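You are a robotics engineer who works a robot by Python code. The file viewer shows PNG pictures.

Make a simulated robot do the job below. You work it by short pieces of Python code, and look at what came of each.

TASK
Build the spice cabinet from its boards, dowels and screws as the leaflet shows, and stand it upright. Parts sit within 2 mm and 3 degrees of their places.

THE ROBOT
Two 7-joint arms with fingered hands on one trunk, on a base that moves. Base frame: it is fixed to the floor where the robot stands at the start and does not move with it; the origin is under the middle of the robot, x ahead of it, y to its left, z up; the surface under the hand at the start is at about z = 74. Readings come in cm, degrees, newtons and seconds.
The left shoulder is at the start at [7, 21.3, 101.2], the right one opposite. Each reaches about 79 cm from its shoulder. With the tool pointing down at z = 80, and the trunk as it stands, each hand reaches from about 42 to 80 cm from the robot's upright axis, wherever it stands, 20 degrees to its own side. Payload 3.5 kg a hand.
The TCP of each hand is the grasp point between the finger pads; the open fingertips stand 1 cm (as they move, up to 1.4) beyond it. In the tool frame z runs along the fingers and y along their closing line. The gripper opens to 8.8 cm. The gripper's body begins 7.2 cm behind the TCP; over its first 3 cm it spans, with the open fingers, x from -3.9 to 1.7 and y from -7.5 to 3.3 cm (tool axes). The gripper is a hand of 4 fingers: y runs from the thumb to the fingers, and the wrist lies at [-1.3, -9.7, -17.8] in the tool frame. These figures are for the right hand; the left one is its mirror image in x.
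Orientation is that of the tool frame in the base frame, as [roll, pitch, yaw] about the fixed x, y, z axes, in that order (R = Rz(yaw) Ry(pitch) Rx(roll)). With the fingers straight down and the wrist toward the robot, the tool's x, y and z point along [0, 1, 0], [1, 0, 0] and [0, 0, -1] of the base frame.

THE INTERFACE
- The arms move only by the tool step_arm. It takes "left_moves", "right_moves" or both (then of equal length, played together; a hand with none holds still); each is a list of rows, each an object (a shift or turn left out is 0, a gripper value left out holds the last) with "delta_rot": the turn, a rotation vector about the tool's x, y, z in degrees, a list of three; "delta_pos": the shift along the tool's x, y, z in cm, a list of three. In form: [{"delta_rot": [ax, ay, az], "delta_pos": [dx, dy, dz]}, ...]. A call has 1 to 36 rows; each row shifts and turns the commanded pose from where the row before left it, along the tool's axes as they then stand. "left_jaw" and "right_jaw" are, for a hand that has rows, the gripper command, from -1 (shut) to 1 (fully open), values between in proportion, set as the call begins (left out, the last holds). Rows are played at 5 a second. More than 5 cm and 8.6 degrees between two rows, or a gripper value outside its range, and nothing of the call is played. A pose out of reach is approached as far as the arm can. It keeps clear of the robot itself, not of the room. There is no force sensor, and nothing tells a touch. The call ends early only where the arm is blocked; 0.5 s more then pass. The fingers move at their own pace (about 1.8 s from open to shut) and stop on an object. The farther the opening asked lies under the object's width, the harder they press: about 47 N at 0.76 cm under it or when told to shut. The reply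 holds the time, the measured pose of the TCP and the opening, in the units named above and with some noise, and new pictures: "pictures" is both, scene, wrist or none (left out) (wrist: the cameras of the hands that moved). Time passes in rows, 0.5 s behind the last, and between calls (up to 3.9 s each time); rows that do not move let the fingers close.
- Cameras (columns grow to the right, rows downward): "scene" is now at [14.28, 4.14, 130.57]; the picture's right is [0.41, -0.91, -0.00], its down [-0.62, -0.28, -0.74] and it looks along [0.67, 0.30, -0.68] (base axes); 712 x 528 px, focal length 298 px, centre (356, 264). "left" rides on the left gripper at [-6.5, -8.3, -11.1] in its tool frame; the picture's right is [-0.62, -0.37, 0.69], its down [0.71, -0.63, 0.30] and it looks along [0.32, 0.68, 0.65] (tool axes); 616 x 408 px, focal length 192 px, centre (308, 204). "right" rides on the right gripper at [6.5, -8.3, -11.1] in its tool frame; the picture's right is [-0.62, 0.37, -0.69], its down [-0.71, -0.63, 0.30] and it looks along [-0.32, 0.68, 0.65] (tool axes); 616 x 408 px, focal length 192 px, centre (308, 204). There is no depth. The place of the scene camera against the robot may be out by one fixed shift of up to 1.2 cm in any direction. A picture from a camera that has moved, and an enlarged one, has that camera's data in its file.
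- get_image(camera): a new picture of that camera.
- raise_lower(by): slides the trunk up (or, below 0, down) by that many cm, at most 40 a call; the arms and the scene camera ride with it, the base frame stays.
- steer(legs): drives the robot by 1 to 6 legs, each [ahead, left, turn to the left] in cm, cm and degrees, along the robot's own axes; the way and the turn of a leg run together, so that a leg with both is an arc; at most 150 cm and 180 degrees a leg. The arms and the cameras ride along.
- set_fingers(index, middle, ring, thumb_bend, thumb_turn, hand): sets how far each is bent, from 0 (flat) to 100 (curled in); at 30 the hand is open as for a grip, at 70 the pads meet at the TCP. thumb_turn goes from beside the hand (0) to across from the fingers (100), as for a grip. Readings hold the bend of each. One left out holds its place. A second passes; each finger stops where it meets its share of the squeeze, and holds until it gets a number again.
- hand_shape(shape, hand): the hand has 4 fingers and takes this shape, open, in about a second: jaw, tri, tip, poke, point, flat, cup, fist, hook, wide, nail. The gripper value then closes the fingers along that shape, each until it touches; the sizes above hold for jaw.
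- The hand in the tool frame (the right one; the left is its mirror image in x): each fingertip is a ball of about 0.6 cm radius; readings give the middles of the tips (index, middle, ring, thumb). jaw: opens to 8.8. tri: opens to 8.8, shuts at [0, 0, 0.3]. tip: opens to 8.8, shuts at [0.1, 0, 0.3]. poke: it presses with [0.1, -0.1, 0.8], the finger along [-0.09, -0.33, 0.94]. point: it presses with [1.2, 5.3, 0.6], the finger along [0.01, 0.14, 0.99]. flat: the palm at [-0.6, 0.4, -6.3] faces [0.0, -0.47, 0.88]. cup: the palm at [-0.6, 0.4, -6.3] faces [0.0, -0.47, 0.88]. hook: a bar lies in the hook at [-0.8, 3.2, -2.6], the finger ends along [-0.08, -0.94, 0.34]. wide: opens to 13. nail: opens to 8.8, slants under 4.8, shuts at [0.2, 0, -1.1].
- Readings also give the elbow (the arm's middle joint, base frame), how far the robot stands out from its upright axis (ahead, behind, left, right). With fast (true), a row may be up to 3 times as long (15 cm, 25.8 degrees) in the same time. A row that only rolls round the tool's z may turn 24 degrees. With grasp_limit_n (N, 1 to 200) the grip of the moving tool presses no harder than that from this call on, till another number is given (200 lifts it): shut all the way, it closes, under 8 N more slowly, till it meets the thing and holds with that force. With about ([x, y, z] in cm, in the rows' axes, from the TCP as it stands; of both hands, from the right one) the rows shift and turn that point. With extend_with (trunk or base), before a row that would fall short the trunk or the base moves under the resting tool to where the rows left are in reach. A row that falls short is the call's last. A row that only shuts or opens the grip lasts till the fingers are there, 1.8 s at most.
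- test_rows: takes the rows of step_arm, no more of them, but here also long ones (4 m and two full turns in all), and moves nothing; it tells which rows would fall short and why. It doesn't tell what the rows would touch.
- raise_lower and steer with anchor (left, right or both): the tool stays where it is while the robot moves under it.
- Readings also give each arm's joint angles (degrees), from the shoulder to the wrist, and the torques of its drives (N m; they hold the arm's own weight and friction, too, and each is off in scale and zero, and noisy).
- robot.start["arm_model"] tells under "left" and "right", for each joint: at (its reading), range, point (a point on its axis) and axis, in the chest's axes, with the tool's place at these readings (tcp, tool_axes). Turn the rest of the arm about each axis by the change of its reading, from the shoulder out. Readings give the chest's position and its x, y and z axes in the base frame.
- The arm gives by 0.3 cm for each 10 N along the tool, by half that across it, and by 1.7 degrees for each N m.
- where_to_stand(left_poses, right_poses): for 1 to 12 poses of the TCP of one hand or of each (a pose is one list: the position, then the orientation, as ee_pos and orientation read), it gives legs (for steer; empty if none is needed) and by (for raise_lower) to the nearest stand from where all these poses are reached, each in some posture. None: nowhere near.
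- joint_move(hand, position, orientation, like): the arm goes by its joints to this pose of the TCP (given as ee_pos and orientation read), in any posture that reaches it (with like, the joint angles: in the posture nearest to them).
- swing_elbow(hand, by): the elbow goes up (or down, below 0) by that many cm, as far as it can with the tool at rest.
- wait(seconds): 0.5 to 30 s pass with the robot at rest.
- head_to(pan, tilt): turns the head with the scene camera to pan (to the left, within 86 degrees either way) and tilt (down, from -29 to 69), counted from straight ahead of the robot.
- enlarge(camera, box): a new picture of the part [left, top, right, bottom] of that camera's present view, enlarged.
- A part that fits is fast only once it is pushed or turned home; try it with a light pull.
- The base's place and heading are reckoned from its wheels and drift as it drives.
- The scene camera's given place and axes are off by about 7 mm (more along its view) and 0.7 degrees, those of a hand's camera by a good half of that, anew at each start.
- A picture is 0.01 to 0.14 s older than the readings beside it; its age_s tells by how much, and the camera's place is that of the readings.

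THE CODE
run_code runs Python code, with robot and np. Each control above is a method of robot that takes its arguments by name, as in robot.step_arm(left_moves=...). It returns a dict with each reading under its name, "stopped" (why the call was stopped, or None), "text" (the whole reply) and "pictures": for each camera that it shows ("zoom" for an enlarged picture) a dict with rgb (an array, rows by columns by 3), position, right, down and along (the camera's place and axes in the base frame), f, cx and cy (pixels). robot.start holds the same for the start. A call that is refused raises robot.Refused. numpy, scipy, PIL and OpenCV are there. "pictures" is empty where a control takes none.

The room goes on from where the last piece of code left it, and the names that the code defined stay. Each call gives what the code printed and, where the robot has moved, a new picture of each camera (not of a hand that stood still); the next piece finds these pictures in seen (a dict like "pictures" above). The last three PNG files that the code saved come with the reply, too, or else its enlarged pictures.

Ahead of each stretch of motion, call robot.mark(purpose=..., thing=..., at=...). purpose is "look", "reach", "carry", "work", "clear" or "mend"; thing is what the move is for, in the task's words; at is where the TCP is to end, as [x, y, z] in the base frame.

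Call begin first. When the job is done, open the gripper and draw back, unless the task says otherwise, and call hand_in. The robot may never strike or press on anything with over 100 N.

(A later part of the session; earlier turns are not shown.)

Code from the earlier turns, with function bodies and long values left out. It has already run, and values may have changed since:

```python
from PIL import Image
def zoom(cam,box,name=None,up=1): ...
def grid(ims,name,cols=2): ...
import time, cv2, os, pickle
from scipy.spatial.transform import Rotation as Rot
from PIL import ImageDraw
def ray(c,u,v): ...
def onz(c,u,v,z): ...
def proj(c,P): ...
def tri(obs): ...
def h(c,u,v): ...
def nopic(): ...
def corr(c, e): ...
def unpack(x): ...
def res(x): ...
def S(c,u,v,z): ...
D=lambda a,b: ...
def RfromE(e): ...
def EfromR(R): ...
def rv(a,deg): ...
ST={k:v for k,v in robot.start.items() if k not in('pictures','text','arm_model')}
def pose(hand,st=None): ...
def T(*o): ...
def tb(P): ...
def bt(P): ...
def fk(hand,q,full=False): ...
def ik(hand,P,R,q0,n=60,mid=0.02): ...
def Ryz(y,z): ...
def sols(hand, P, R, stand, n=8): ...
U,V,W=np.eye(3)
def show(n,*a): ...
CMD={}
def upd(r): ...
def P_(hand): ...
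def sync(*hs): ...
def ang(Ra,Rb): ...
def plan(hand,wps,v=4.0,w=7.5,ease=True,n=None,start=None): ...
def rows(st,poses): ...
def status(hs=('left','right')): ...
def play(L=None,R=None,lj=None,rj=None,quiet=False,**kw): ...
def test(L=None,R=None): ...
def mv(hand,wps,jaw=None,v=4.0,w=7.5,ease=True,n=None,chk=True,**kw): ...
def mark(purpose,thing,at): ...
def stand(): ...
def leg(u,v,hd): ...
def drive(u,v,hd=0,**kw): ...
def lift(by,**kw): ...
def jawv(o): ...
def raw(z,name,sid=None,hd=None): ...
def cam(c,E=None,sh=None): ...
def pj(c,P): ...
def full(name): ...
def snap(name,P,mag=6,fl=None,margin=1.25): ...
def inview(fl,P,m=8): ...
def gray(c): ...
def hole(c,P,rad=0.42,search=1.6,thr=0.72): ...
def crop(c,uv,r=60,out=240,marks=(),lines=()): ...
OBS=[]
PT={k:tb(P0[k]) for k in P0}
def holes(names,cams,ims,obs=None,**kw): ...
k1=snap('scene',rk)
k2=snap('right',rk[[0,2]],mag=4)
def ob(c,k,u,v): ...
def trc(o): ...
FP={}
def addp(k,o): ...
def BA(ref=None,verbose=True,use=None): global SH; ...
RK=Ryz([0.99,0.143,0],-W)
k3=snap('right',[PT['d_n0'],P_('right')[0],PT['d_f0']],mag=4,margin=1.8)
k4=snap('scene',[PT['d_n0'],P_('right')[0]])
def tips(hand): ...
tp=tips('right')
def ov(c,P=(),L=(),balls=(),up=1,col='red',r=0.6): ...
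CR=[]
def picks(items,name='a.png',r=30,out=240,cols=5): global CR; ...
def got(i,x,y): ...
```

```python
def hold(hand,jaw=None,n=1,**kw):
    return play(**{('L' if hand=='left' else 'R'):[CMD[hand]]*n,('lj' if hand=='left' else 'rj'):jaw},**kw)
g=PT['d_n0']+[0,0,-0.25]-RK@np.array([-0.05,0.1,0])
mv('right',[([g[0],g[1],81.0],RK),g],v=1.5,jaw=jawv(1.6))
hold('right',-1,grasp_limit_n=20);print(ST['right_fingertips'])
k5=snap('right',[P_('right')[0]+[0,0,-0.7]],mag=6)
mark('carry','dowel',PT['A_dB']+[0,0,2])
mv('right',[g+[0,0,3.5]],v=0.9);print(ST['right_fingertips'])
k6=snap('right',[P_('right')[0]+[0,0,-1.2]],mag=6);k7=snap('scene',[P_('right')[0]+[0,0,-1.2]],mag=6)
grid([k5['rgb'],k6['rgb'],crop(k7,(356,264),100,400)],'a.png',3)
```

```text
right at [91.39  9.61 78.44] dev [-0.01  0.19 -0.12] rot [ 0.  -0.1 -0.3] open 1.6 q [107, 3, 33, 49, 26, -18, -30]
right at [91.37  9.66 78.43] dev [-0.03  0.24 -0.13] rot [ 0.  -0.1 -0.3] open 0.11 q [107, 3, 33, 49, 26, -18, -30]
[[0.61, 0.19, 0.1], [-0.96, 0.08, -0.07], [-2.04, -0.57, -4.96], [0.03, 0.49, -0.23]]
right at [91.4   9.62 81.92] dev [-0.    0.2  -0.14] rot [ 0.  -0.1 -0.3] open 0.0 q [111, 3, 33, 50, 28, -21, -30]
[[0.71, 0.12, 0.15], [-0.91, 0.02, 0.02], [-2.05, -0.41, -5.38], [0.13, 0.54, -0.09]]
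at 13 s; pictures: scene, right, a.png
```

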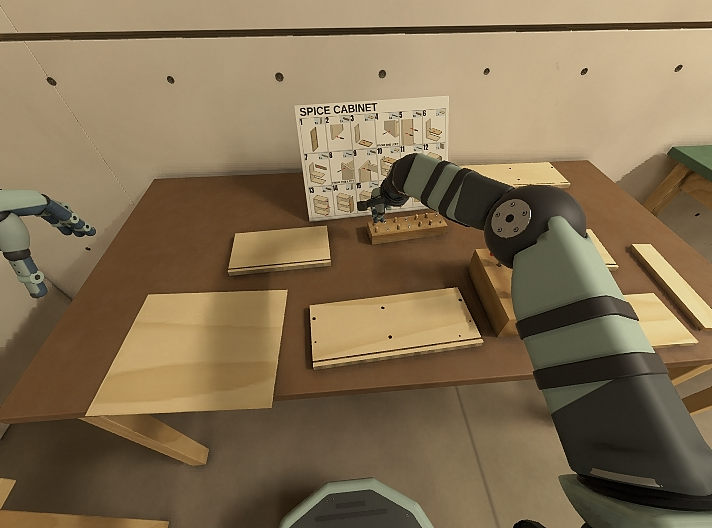

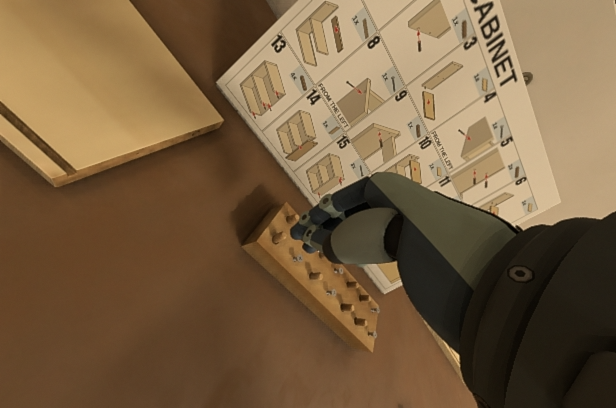

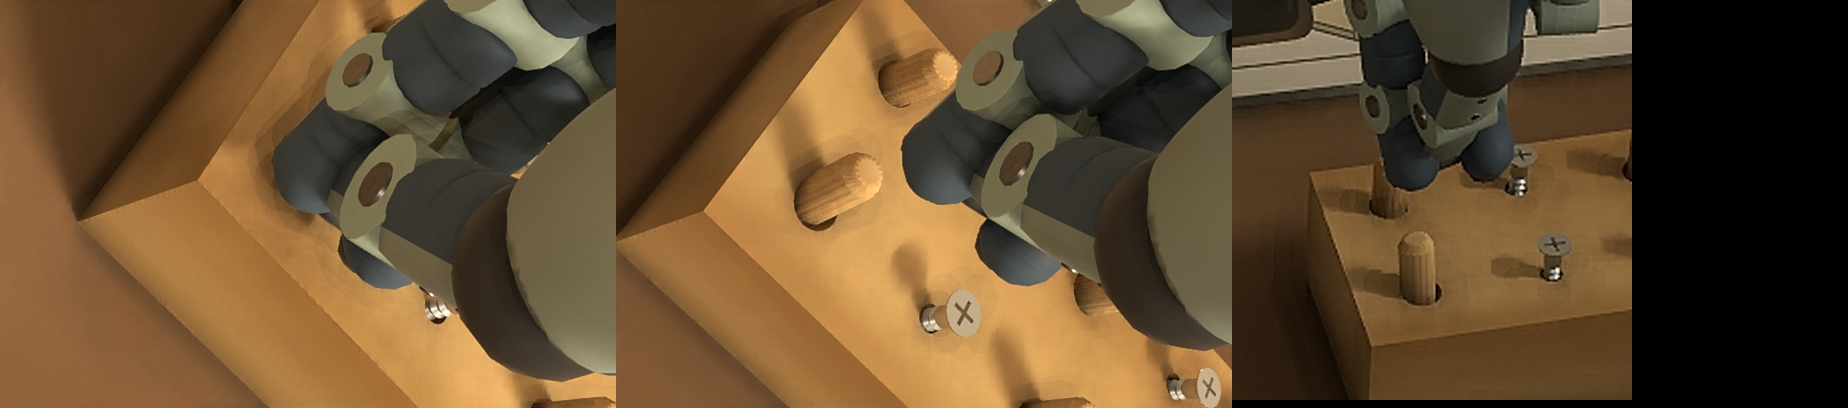

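```python
CT={}
for hd in('left','right'):
    z=robot.start['pictures'][hd];p,R=pose(hd,robot.start);M=np.array([z['right'],z['down'],z['along']]).T
    U_,_,Vt=np.linalg.svd(R.T@M);CT[hd]=(R.T@(z['position']-p),U_@Vt);print(hd,CT[hd][0],CT[hd][1].T.round(4).tolist())
def tp_(c):
    t,Q=CT[c['name']];R=c['M']@Q.T;return c['p']-R@t,R
def now(hand): return tp_(full(hand))
for c in(k3,k5,k6): print(tp_(c)[0])
print(now('right')[0],P_('right')[0],CMD['right'][0])
picks([(k5,'rk_nl',40),(k5,'rk_nlb',40),(k6,'rk_nl',40),(k6,'rk_nlb',40),(k6,'d_f0',40),(k6,'d_n0',40),(k7,'d_n0',20),(k7,'rk_nl',20),(k1,'rk_nl',20),(k1,'rk_nlb',20)])
```

```text
left [ -6.39  -8.36 -10.99] [[-0.6195, -0.371, 0.6918], [0.7152, -0.6299, 0.3027], [0.3234, 0.6823, 0.6556]]
right [  6.56  -8.57 -11.01] [[-0.6211, 0.3682, -0.6919], [-0.7136, -0.6308, 0.3049], [-0.3242, 0.6831, 0.6545]]
[91.35  9.46 83.62]
[91.43  9.66 78.52]
[91.5   9.69 81.96]
[91.5   9.69 81.96] [91.4   9.62 81.92] [91.4   9.42 82.06]
at 13 s; pictures: a.png
```

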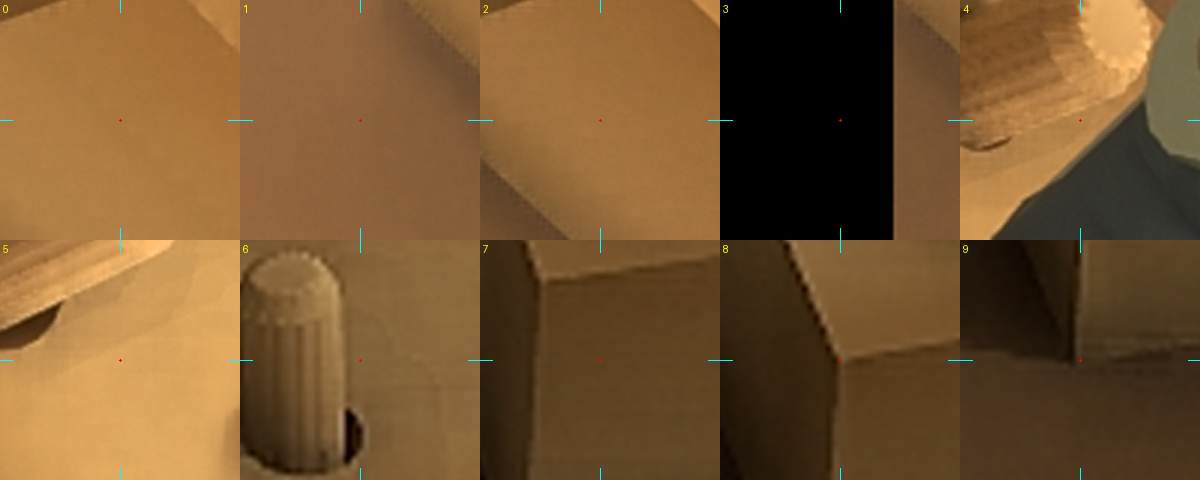

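```python
L_=[]
for i in range(8):
    upd(robot.wait(seconds=0.5));row=[]
    for hd in('right','left'):
        p,R=P_(hd);c=full(hd);row+=list(p)+list(np.degrees(Rot.from_matrix(R@CMD[hd][1].T).as_rotvec()))+list(R.T@(c['p']-p))+list(np.degrees(Rot.from_matrix(R.T@c['M']@CT[hd][1].T).as_rotvec()))
    c=full('scene');row+=list(c['p'])+list(c['M'][:,2]*57.3)+list(stand())
    L_.append(row)
L_=np.array(L_);print(L_[:,:12]);print(L_.mean(0));print(L_.std(0)*10);nopic()
```

```text
[[ 91.38   9.64  81.92   0.01  -0.1   -0.27   6.6   -8.45 -11.05   0.04   0.07  -0.03]
 [ 91.38   9.64  81.92   0.01  -0.1   -0.27   6.59  -8.45 -11.05   0.03   0.07  -0.03]
 [ 91.39   9.63  81.92   0.01  -0.1   -0.27   6.6   -8.46 -11.05   0.03   0.07  -0.03]
 [ 91.39   9.63  81.92   0.01  -0.1   -0.27   6.6   -8.46 -11.05   0.03   0.07  -0.03]
 [ 91.38   9.64  81.92   0.01  -0.1   -0.27   6.59  -8.45 -11.05   0.03   0.07  -0.03]
 [ 91.38   9.64  81.92   0.01  -0.1   -0.27   6.59  -8.45 -11.05   0.03   0.08  -0.03]
 [ 91.39   9.64  81.93   0.01  -0.1   -0.27   6.59  -8.46 -11.04   0.03   0.07  -0.03]
 [ 91.38   9.64  81.92   0.01  -0.1   -0.27   6.59  -8.45 -11.05   0.03   0.07  -0.03]]
[ 91.39   9.64  81.92   0.01  -0.1   -0.27   6.59  -8.45 -11.05   0.03   0.07  -0.03  61.86  53.82 103.77   0.     0.     0.    -6.49  -8.32 -11.15
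  -0.04   0.06  -0.16  34.5   20.92 129.64  38.05  -3.55 -42.69  19.82  21.75  -0.55 101.16]
[0.04 0.05 0.03 0.   0.   0.   0.06 0.04 0.03 0.03 0.02 0.02 0.03 0.01 0.   0.   0.   0.   0.01 0.03 0.   0.02 0.01 0.01 0.   0.   0.   0.   0.
 0.   0.   0.   0.   0.  ]
at 17 s; pictures: scene, n.png
```

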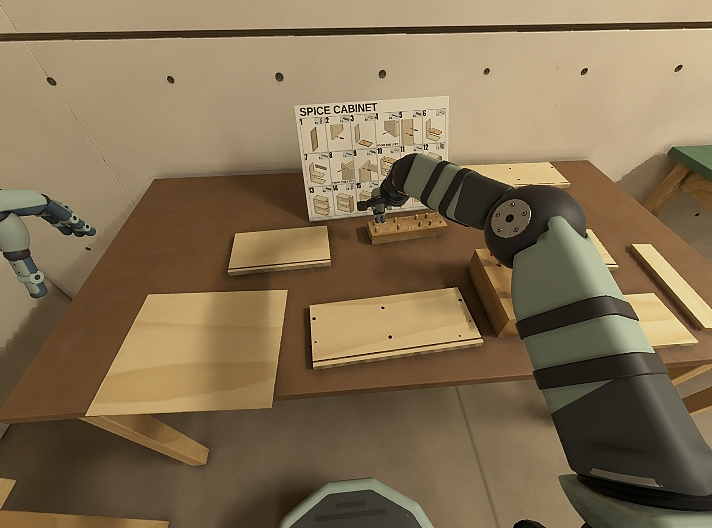

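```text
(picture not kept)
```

```python
def setCT(hd):
    p,R=P_(hd);c=full(hd);CT[hd]=(R.T@(c['p']-p),R.T@c['M'])
setCT('left');setCT('right');sync()
p3,R3=tp_(k3);FP['@i1']=p3+R3@[0.63,1.46,0.39];FP['@m1']=p3+R3@[-0.77,1.62,0.27]
mark('mend','dowel',[92.2,9.8,78.6])
upd(robot.hand_shape(shape='tip',hand='right'));print(ST['right_fingertips'],ST['right_bend'])
for k in('d_n0','d_f0','rk_nl','rk_fl','rk_nlb','s_f1','s_n1'): PT[k+'.2']=PT[k]+[0.8,0.3,0]
k8=snap('right',[PT['d_n0.2']],mag=4.5);k9=snap('scene',[PT['d_n0.2']])
picks([(k8,k+'.2',40) for k in('d_n0','d_f0','rk_nl','rk_nlb','s_n1')]+[(k9,k+'.2',20) for k in('d_n0','d_f0','rk_nl','rk_nlb','s_n1')]+[(k5,'rk_nl.2',40),(k5,'rk_nlb.2',40)])
```

```text
[[0.13, 4.55, 0.39], [-0.8, -0.43, -3.73], [-2.12, -0.62, -4.78], [-0.24, -4.61, 0.21]] [33.0, 91.0, 96.0, 32.0, 99.0]
at 18 s; pictures: scene, right, a.png
```

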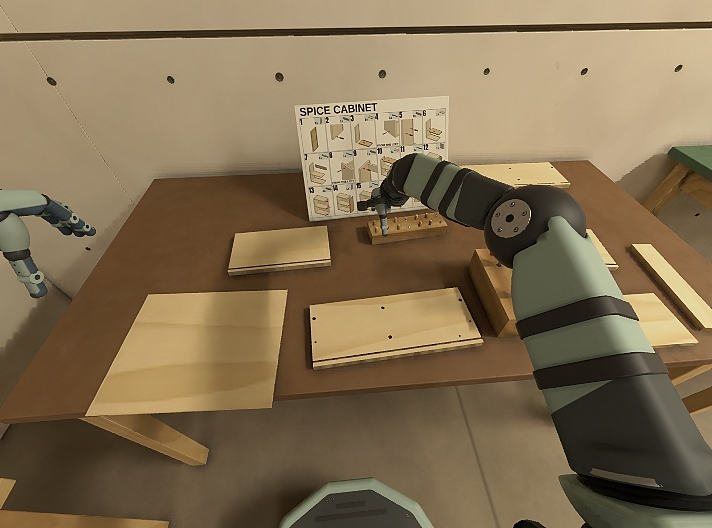

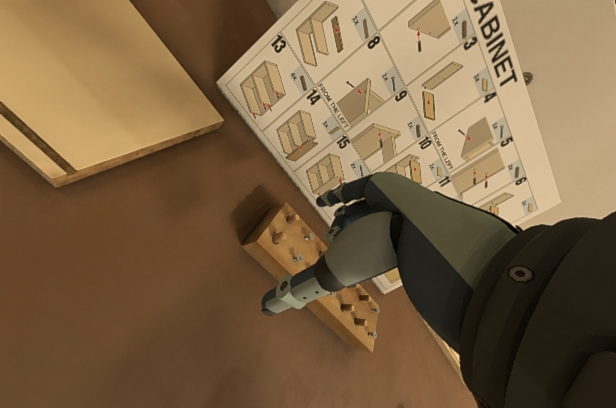

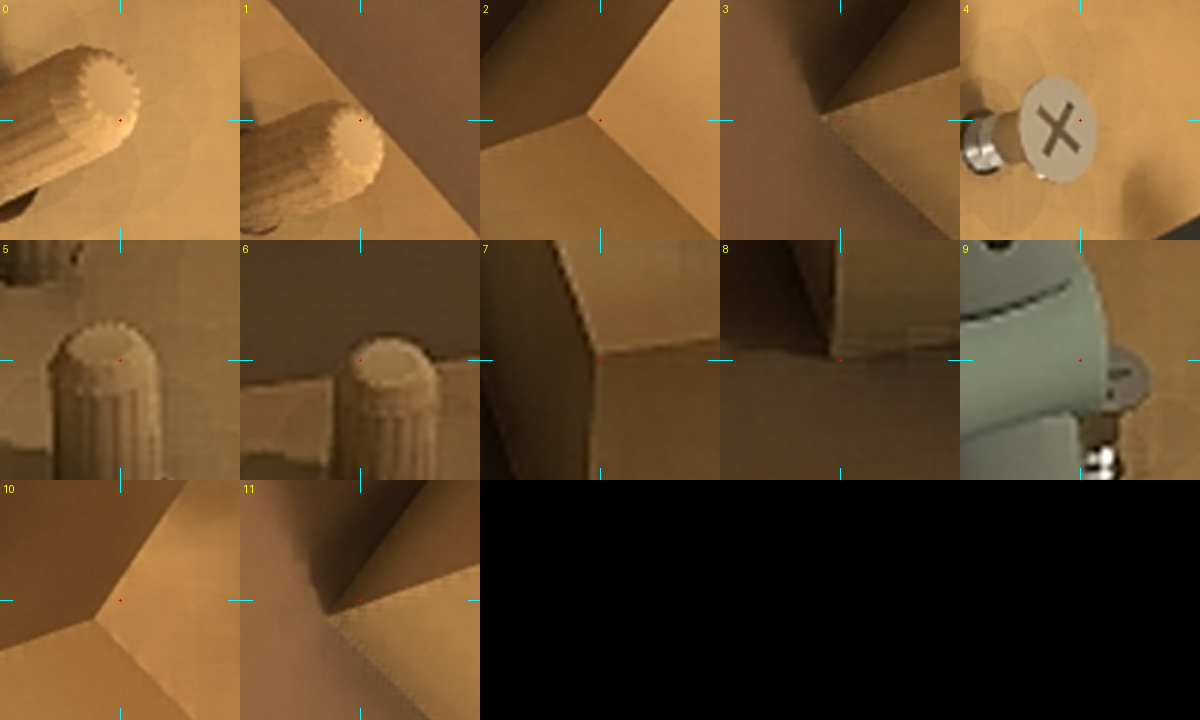

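```python
def take(L):
    for i,x,y in L:
        c,u,v=got(i,x,y);ob(c,CR[i][1],u,v)
take([(0,110,86),(1,356,140),(2,587,113),(3,822,116),(5,104,347),(6,388,362),(7,596,353),(8,834,358),(10,94,618),(11,327,616)])
BA()
for k in ['d_n0.2','d_f0.2','rk_nl.2','rk_nlb.2','A_dB']: print(k,PT[k])
d=PT['d_n0.2']
hold('right',jawv(1.9));print(ST['right_fingertips'])
ft=np.array(ST['right_fingertips']);mid=(ft[0]+ft[3])/2;print(mid)
g=d+[0,0,-0.55]-RK@mid
mv('right',[([g[0],g[1],80.3],RK),g],v=1.2);print(ST['right_fingertips'])
k10=snap('right',[d],mag=6);k11=snap('scene',[d])
tp=tips('right')[[0,3]]
grid([ov(k10,[d],balls=tp),crop(dict(rgb=np.array(ov(k11,[d],balls=tp))),(356,264),70,408)],'a.png')
```

```text
scene [ 0.1  -0.07 -0.42] [ 0.11 -0.29 -0.26] sd [0.24 0.36 0.37] [0.16 0.19 0.13]
right [-0.    0.04 -0.18] [ 0.19 -0.22  0.01] sd [0.07 0.06 0.23] [0.09 0.08 0.14]
left [0.13 0.33 0.15] [-0.86 -0.03 -0.17] sd [0.19 0.24 0.19] [0.21 0.17 0.16]
SH [-0.55 -0.61  0.45] stands {0: [-0.4, 0.56, 0.18]} rms 0.75 bad []
d_n0.2 [92.72  9.89 78.47]
d_f0.2 [95.34 10.11 78.56]
rk_nl.2 [90.7  11.04 77.2 ]
rk_nlb.2 [90.72 11.03 74.1 ]
A_dB [68.04 26.25 75.63]
right at [91.39  9.64 81.92] dev [ 0.01 -0.    0.  ] rot [0. 0. 0.] open 1.76 q [111, 3, 33, 50, 28, -21, -30]
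[[0.02, 1.58, 0.31], [-0.71, -0.33, -3.99], [-2.07, -0.65, -4.73], [0.05, -1.72, 0.32]]
[ 0.04 -0.07  0.32]
right at [92.86  9.82 78.23] dev [ 0.07 -0.04 -0.01] rot [ 0.  -0.1 -0.3] open 1.56 q [103, 0, 31, 39, 25, -23, -30]
[[-0.03, 1.5, 0.38], [-0.71, -0.33, -3.99], [-2.16, -0.61, -4.53], [0.05, -1.72, 0.32]]
at 22 s; pictures: scene, right, a.png
```

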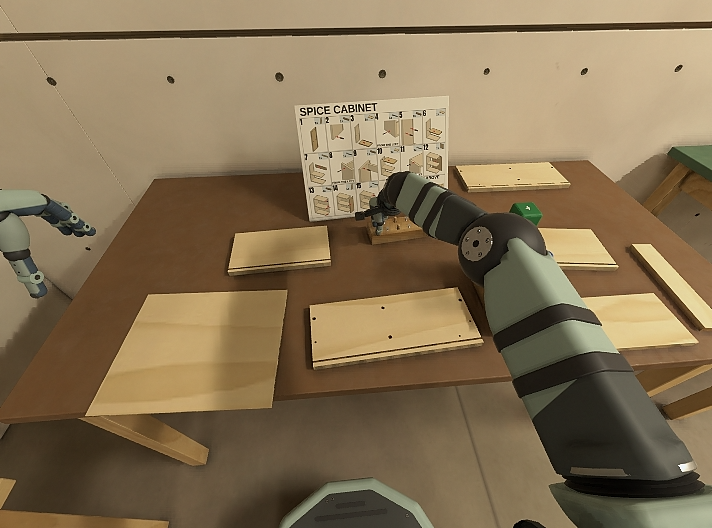

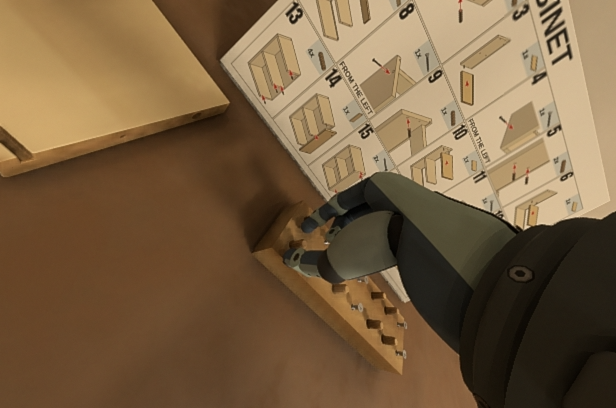

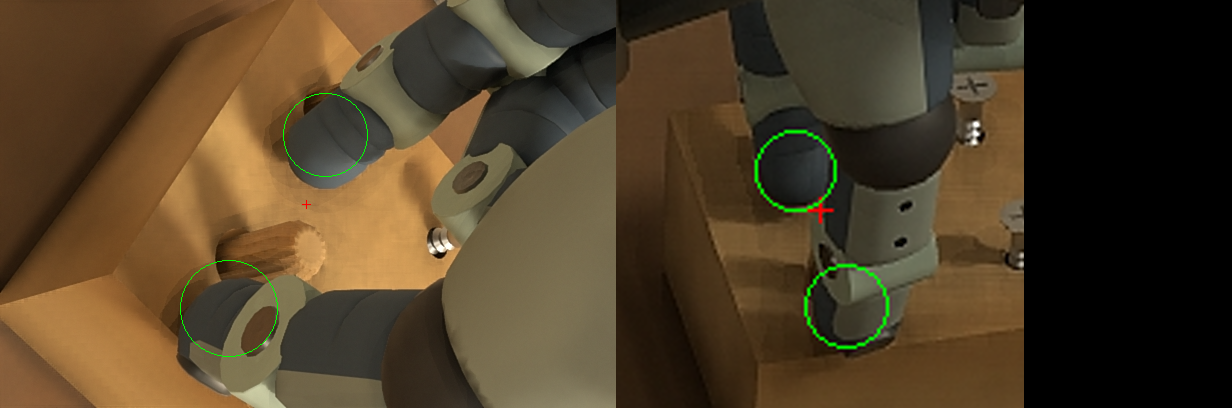

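```python
picks([(k10,'rk_nl.2',60),(k10,'rk_nlb.2',60),(k10,'d_n0.2',60),(k11,'rk_nl.2',30),(k11,'rk_nlb.2',30)])
fl=full('left');print(pj(fl,PT['d_n0.2']))
```

```text
[[479.06  -4.56]]
at 22 s; pictures: a.png
```

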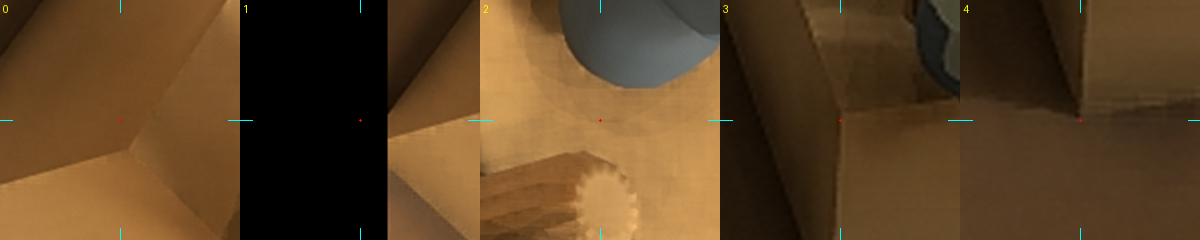

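```python
take([(0,129,149),(2,607,208),(3,842,112),(4,1081,117)])
BA()
for k in ['d_n0.2','d_f0.2','rk_nl.2','rk_nlb.2','A_dB']: print(k,PT[k])
p,R=tp_(k10);print(p,P_('right')[0])
for z in (78.5,78.7,78.9):
    q=onz(cam(k10),*got(2,607,208)[1:],z);print(z,q,R.T@(q-p))
print(R.T@(onz(cam(k10),*got(0,129,149)[1:],77.25)-p))
nopic()
```

```text
scene [ 0.1  -0.06 -0.43] [ 0.11 -0.28 -0.25] sd [0.24 0.36 0.37] [0.16 0.18 0.13]
right [-0.01  0.03 -0.19] [ 0.17 -0.21  0.02] sd [0.07 0.06 0.23] [0.09 0.08 0.14]
left [0.13 0.32 0.15] [-0.85 -0.03 -0.16] sd [0.19 0.24 0.19] [0.21 0.17 0.16]
SH [-0.52 -0.6   0.44] stands {0: [-0.41, 0.52, 0.18]} rms 1.42 bad [('right', 1, 'd_n0.2', np.float64(6.8)), ('right', 1, 'rk_nl.2', np.float64(3.7)), ('right', 1, 'd_n0.2', np.float64(8.2))]
d_n0.2 [92.03  9.96 79.1 ]
d_f0.2 [95.31 10.12 78.59]
rk_nl.2 [90.44 11.08 77.54]
rk_nlb.2 [90.67 11.05 74.18]
A_dB [68.03 26.25 75.67]
[92.71  9.7  78.23] [92.86  9.82 78.23]
78.5 [92.29  9.49 78.5 ] [-0.14 -0.45 -0.27]
78.7 [92.12  9.6  78.7 ] [-0.02 -0.6  -0.47]
78.9 [91.95  9.7  78.9 ] [ 0.11 -0.75 -0.67]
[ 1.49 -1.94  0.97]
at 22 s; pictures: n.png
```

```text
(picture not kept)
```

```python
upd(robot.wait(seconds=0.5));p,R=P_('right');c=full('right')
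print(p,R.T@(c['p']-p),np.degrees(Rot.from_matrix(R.T@c['M']@CT['right'][1].T).as_rotvec()),CT['right'][0])
print(c['p'],k10['p'],np.degrees(Rot.from_matrix(c['M']@k10['M'].T).as_rotvec()))
ch=np.array(ST['chest axes']).T;q,Q=fk('right',ST['right_joint angles']);print(tb(np.array(ST['chest position'])+ch@q),ST['chest position'],ST['chest axes'])
print(robot.get_image(camera='right')['text'],robot.get_image(camera='right')['taken'])
print(os.listdir('.')[:8]);nopic()
```

```text
[92.85  9.81 78.25] [  6.5   -8.64 -11.03] [-0.14 -0.08 -0.08] [  6.59  -8.45 -11.05]
[83.38 15.04 89.26] [83.37 15.05 89.24] [-0.    0.01 -0.02]
[92.63  9.81 78.44] [11.57, 27.42, 101.16] [[0.9418, 0.3361, -0.0033], [-0.3361, 0.9418, -0.0003], [0.003, 0.0014, 1.0]]
taken 
['now.json', '.link', 'leaf.png', '.new', 'a.png', '.mark', 'c.png', '.shown']
at 23 s; pictures: scene, n.png
```

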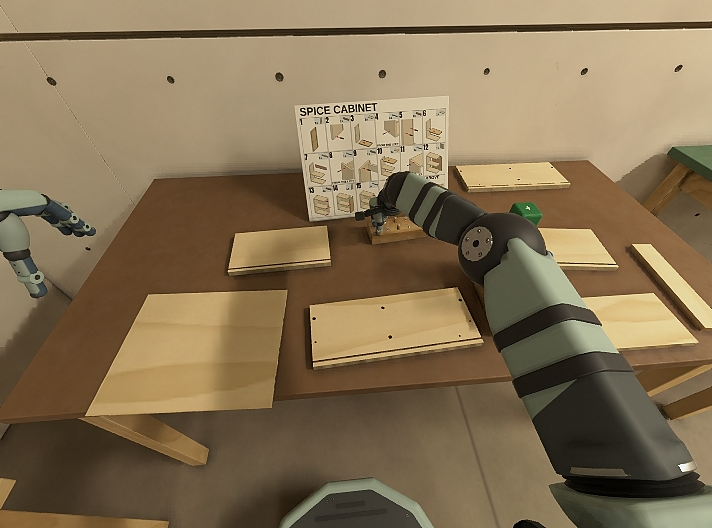

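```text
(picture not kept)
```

```python
rd={id(k5):[91.37,9.66,78.43],id(k8):[91.39,9.64,81.92],id(k10):[92.85,9.81,78.25]}
Rr=CMD['right'][1]
for kk,z in(('rk_nl.2',77.25),('rk_nlb.2',74.15),('d_n0.2',78.75)):
  for c,k,uv in OBS:
    if k==kk and id(c) in rd:
        c2=dict(c);c2['p']=np.array(rd[id(c)])+P_('right')[1]@CT['right'][0];c2['M']=P_('right')[1]@CT['right'][1]
        print(k,rd[id(c)],onz(cam(c),*uv,z),onz(cam(c2),*uv,z))
nopic()
```

```text
rk_nl.2 [91.39, 9.64, 81.92] [90.7  11.1  77.25] [90.71 11.1  77.25]
rk_nl.2 [91.37, 9.66, 78.43] [90.59 11.03 77.25] [90.6  11.11 77.25]
rk_nl.2 [92.85, 9.81, 78.25] [90.58 10.9  77.25] [90.74 11.   77.25]
rk_nlb.2 [91.39, 9.64, 81.92] [90.73 11.08 74.15] [90.74 11.08 74.15]
rk_nlb.2 [91.37, 9.66, 78.43] [90.63 11.03 74.15] [90.63 11.1  74.15]
d_n0.2 [91.39, 9.64, 81.92] [92.5  10.   78.75] [92.51 10.   78.75]
d_n0.2 [92.85, 9.81, 78.25] [92.08  9.62 78.75] [92.24  9.72 78.75]
at 23 s; pictures: n.png
```

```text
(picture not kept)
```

```python
OBS[:]=[o for o in OBS if not(o[1]=='d_n0.2')]
BA(verbose=False)
def rel(hand,d,**kw):
    p,R=CMD[hand];return mv(hand,[p+np.array(d,float)],**kw)
def relt(hand,d,**kw):
    p,R=CMD[hand];return mv(hand,[p+R@np.array(d,float)],**kw)
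relt('right',[0,-0.38,-0.03])
hold('right',-1,grasp_limit_n=6);print(ST['right_fingertips'])
k5=snap('right',[P_('right')[0]+[0,0,-0.7]],mag=6)
if ST['right_opening']>0.4:
    mark('carry','dowel',PT['A_dB']+[0,0,2])
    hold('right',-1,grasp_limit_n=15);print(ST['right_fingertips'])
    rel('right',[0,0,3.5],v=0.9);print(ST['right_fingertips'])
k6=snap('right',[P_('right')[0]+[0,0,-1.2]],mag=6);k7=snap('scene',[P_('right')[0]+[0,0,-1.2]],mag=6)
grid([k5['rgb'],k6['rgb'],crop(k7,(356,264),100,400)],'a.png',3)
```

```text
right at [92.36  9.76 78.25] dev [-0.06 -0.05 -0.02] rot [ 0.  -0.1 -0.3] open 1.56 q [104, 1, 32, 42, 25, -21, -30]
right at [92.38  9.79 78.27] dev [-0.04 -0.02  0.  ] rot [ 0.  -0.1 -0.3] open 0.0 q [104, 1, 32, 42, 25, -21, -30]
[[0.05, 0.83, 0.39], [-0.71, -0.26, -4.37], [-2.08, -0.51, -5.07], [-0.02, -0.65, 0.29]]
at 26 s; pictures: scene, right, a.png
```

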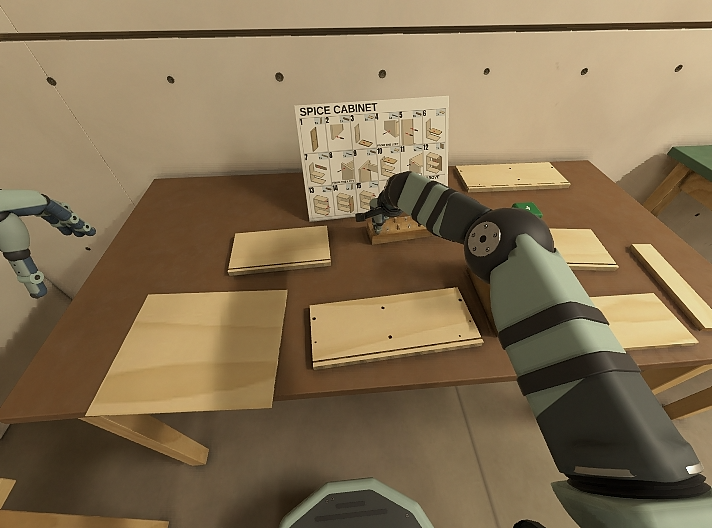

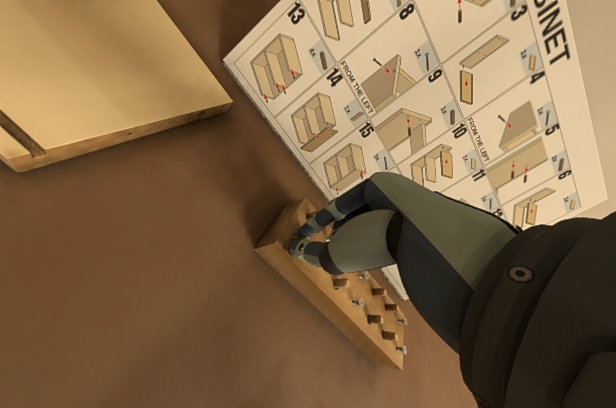

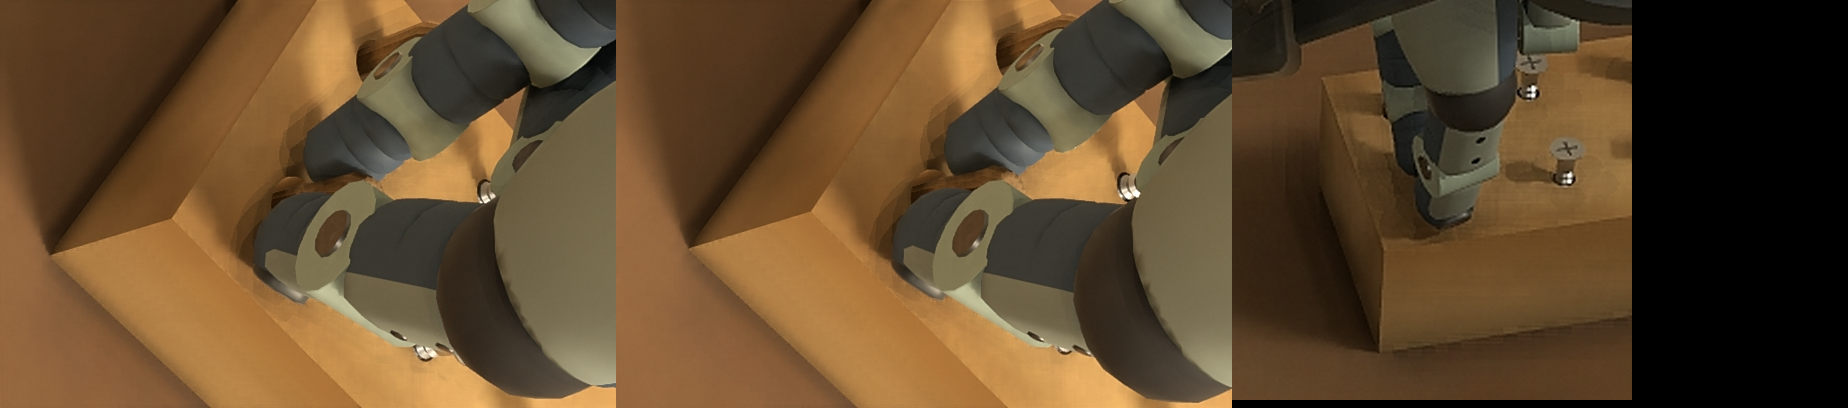

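```python
mark('carry','dowel',PT['A_dB']+[0,0,2])
rel('right',[0,0,3.5],v=0.8);print(ST['right_fingertips'])
k6=snap('right',[P_('right')[0]+[0,0,-1.2]],mag=6);k7=snap('scene',[P_('right')[0]+[0,0,-1.2]],mag=6)
grid([k6['rgb'],crop(k7,(356,264),100,400)],'a.png',3)
```

```text
right at [92.42  9.76 81.68] dev [-0.   -0.04 -0.09] rot [ 0.  -0.1 -0.3] open 0.0 q [108, 1, 31, 43, 27, -24, -30]
[[0.11, 0.38, 0.28], [-0.65, -0.3, -4.78], [-2.03, -0.36, -5.37], [0.0, -0.38, 0.16]]
at 28 s; pictures: scene, right, a.png
```

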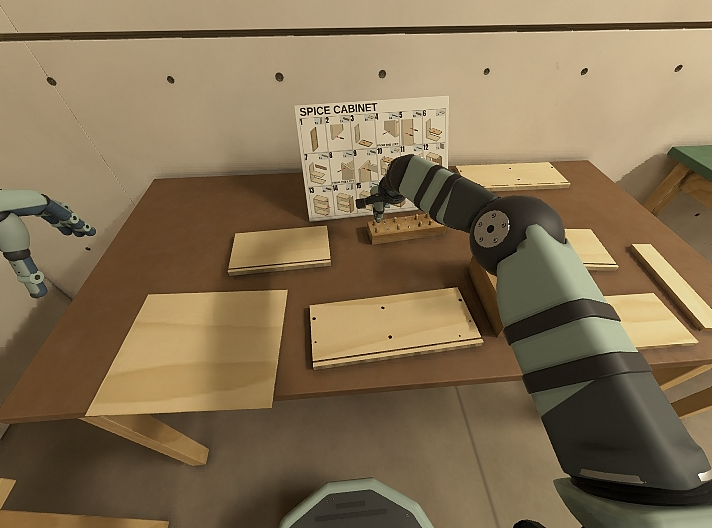

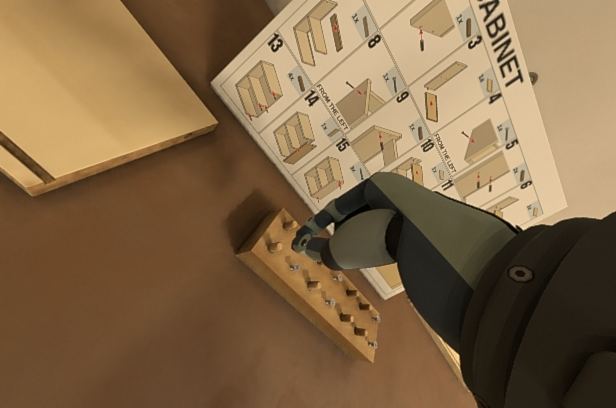

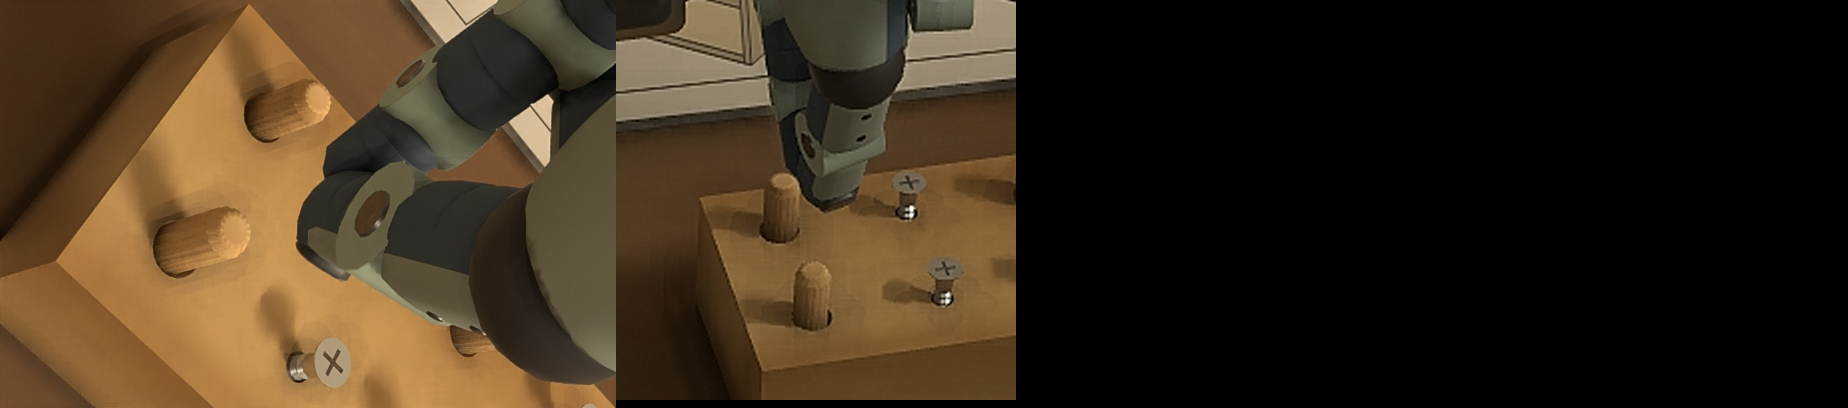

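```python
def fixcam(c,hand=None):
    # hand camera placed from the hand's own reading and one fixed mount
    p,R=P_(c['name']);c['p']=p+R@CT[c['name']][0];c['M']=R@CT[c['name']][1];return c
p,R=tp_(k6);print(p,P_('right')[0])
dq=onz(cam(k6),233,232,78.75);cn=onz(cam(k6),56,261,77.25);hq=cn+RK@[-1.5,1.5,0]
print(dq,cn,hq,R.T@(dq-p),R.T@(hq-p))
off=R.T@((dq+hq)/2-p)
mark('mend','dowel',dq)
hold('right',jawv(1.7));print(ST['right_fingertips'])
p0=P_('right')[0];relt('right',[off[0]-0.03,off[1],p0[2]-78.2],v=1.2)
hold('right',-1,grasp_limit_n=18);print(ST['right_fingertips'])
ka=snap('right',[P_('right')[0]+[0,0,-0.7]],mag=6)
rel('right',[0,0,0.8],v=0.4);print(ST['right_fingertips'])
kb=snap('right',[P_('right')[0]+[0,0,-0.7]],mag=6);k7=snap('scene',[P_('right')[0]+[0,0,-1.2]],mag=6)
grid([ka['rgb'],kb['rgb'],crop(k7,(356,264),100,400)],'a.png',3)
```

```text
[92.44  9.75 81.77] [92.42  9.76 81.68]
[92.35  9.74 78.75] [90.7  11.02 77.25] [92.4   9.75 77.25] [ 0.   -0.1   3.02] [ 0.   -0.06  4.52]
right at [92.41  9.78 81.67] dev [-0.01 -0.03 -0.1 ] rot [ 0.  -0.1 -0.3] open 1.73 q [108, 1, 31, 43, 27, -24, -30]
[[-0.03, 1.48, 0.35], [-0.74, -0.28, -3.96], [-2.18, -0.62, -4.77], [0.05, -1.46, 0.26]]
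right at [92.28  9.58 78.26] dev [-0.07 -0.19 -0.04] rot [ 0.  -0.1 -0.3] open 1.77 q [105, 1, 31, 43, 25, -21, -29]
right at [92.27  9.58 78.27] dev [-0.08 -0.19 -0.03] rot [ 0.  -0.1 -0.3] open 0.08 q [105, 1, 31, 43, 25, -21, -29]
[[0.32, -0.81, -0.12], [-0.7, -0.28, -4.35], [-2.11, -0.61, -5.07], [-0.42, 0.25, -0.17]]
right at [92.25  9.66 79.11] dev [-0.09 -0.11  0.01] rot [ 0.1  0.1 -0.2] open 0.01 q [106, 1, 31, 43, 25, -22, -29]
[[0.42, -0.91, -0.2], [-0.63, -0.13, -4.82], [-2.05, -0.32, -5.57], [-0.4, 0.23, -0.22]]
at 34 s; pictures: scene, right, a.png
```

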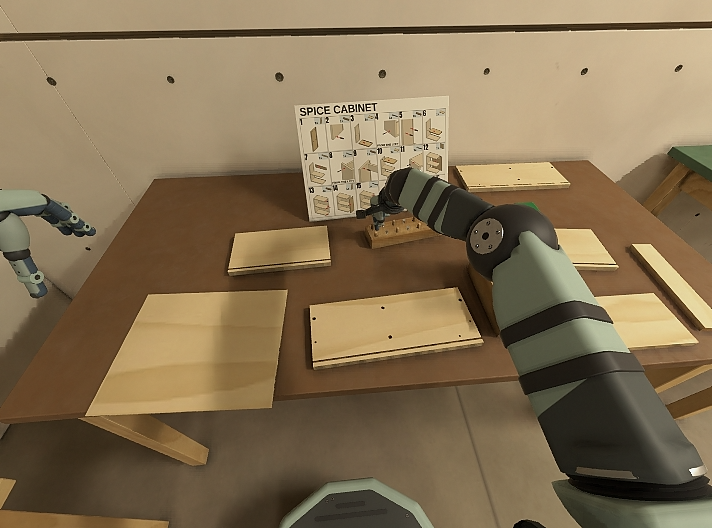

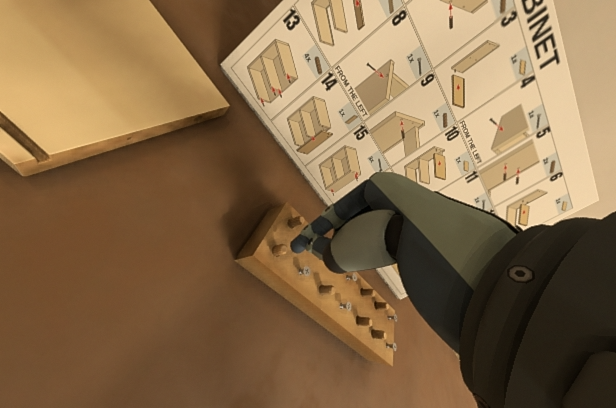

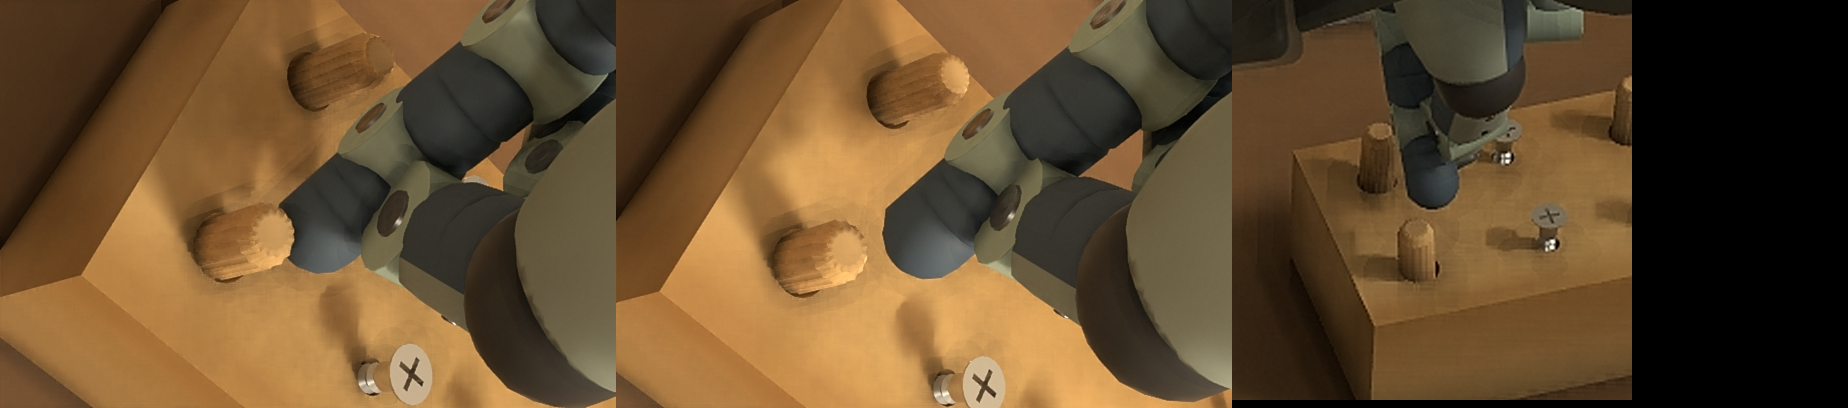

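```python
upd(robot.wait(seconds=0.5));print(ST['right_fingertips'],P_('right')[0])
kb=snap('right',[P_('right')[0]+[0,0,-0.7]],mag=6);k7=snap('scene',[P_('right')[0]+[0,0,-1.2]],mag=6)
PT['ti']=tips('right')[0];PT['c3']=onz(cam(kb),44,291,77.25);PT['d3']=onz(cam(kb),227,247,78.75);PT['f3']=onz(cam(kb),338,73,78.75)
picks([(kb,'ti',70),(kb,'c3',40),(kb,'d3',40),(kb,'f3',40),(k7,'ti',28),(k7,'c3',20),(k7,'d3',20),(k7,'f3',20)],cols=4,out=300)
print(PT['ti'],PT['c3'],PT['d3'])
```

```text
[[0.38, -0.95, -0.22], [-0.63, -0.13, -4.82], [-2.13, -0.29, -5.51], [-0.39, 0.4, -0.35]] [92.27  9.66 79.12]
[91.28  9.9  79.34] [89.19 11.22 77.25] [90.62 10.3  78.75]
at 34 s; pictures: scene, a.png
```

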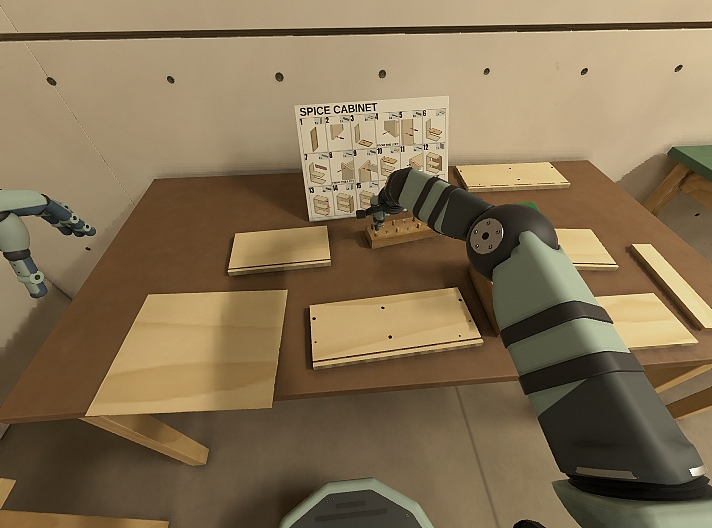

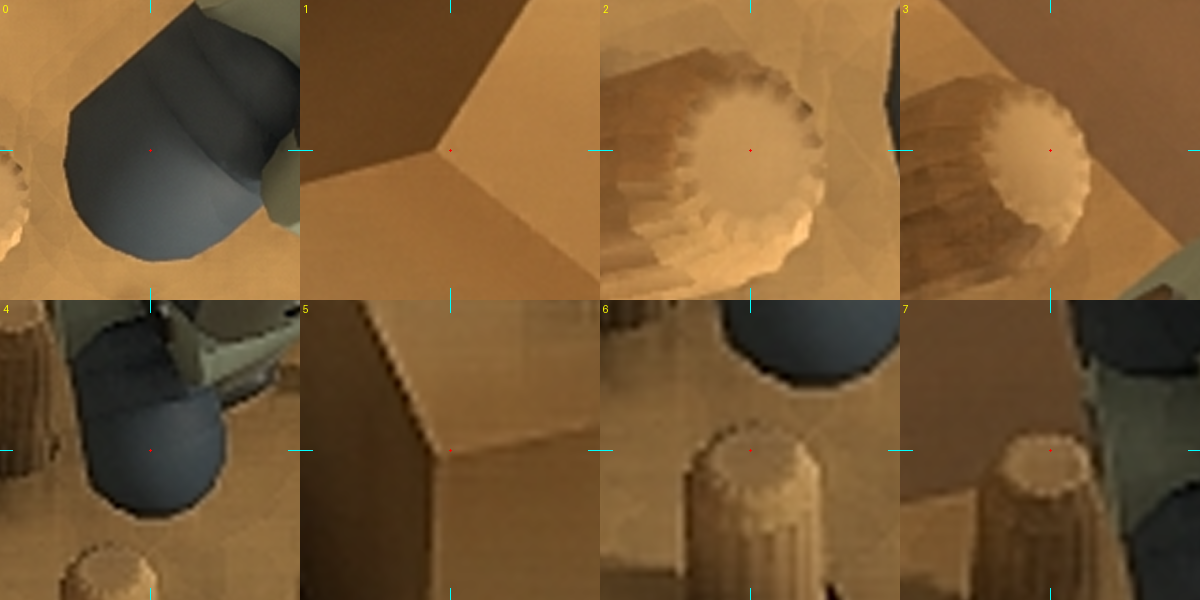

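```python
take([(1,437,150),(2,748,155),(3,1036,152),(5,437,456),(6,753,458),(7,1048,466)])
FP['@ti']=PT['ti'].copy()
for i,x,y in((0,162,168),(4,155,447)):
    c,u,v=got(i,x,y);ob(c,'@ti',u,v)
BA()
for k in ['c3','d3','f3','A_dB']: print(k,PT[k])
mark('mend','dowel',PT['d3'])
ax=PT['f3']-PT['d3'];print(ax)
mv('right',[([PT['d3'][0],PT['d3'][1],81.2],Ryz([0.985,0.17,0],-W))],v=1.2,jaw=jawv(3))
upd(robot.hand_shape(shape='nail',hand='right'));print(ST['right_fingertips'])
hold('right',jawv(1.9),n=2);print(ST['right_fingertips'],ST['right_bend'])
kb=snap('right',[P_('right')[0]+[0,0,-0.7]],mag=4.5);k7=snap('scene',[P_('right')[0]+[0,0,-1.2]],mag=6)
grid([ov(kb,[PT['d3']],balls=tips('right')[[0,3]]),crop(k7,(356,264),100,400)],'a.png',3)
```

```text
scene [ 0.11 -0.02 -0.42] [ 0.12 -0.28 -0.23] sd [0.24 0.35 0.35] [0.15 0.18 0.12]
right [-0.07  0.   -0.07] [ 0.17 -0.2   0.04] sd [0.04 0.05 0.19] [0.08 0.07 0.13]
left [0.15 0.28 0.29] [-0.83 -0.03 -0.14] sd [0.19 0.22 0.18] [0.21 0.17 0.16]
SH [-0.38 -0.56  0.36] stands {0: [-0.41, 0.44, 0.17]} rms 0.9 bad [('right', 1, '@m1', np.float64(3.7)), ('right', 1, 'rk_nl.2', np.float64(3.8))]
c3 [89.21 11.3  77.2 ]
d3 [90.72 10.31 78.59]
f3 [94.05 10.65 78.5 ]
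A_dB [68.12 26.28 75.61]
[ 3.33  0.34 -0.09]
right at [90.67 10.2  81.2 ] dev [-0.05 -0.11  0.  ] rot [ 0.1  0.2 -0. ] open 3.02 q [111, 5, 36, 52, 29, -18, -32]
[[-0.02, 4.92, 0.19], [-0.73, -0.31, -4.02], [-2.07, -0.58, -4.61], [0.01, -5.06, 0.06]]
right at [90.67 10.2  81.18] dev [-0.05 -0.1  -0.02] rot [ 0.1  0.2 -0. ] open 2.02 q [111, 5, 36, 52, 29, -18, -32]
[[0.26, 1.58, -1.13], [-0.73, -0.31, -4.02], [-2.16, -0.54, -4.72], [0.18, -1.58, -1.14]] [71.0, 93.0, 95.0, 50.0, 100.0]
at 39 s; pictures: scene, right, a.png
```

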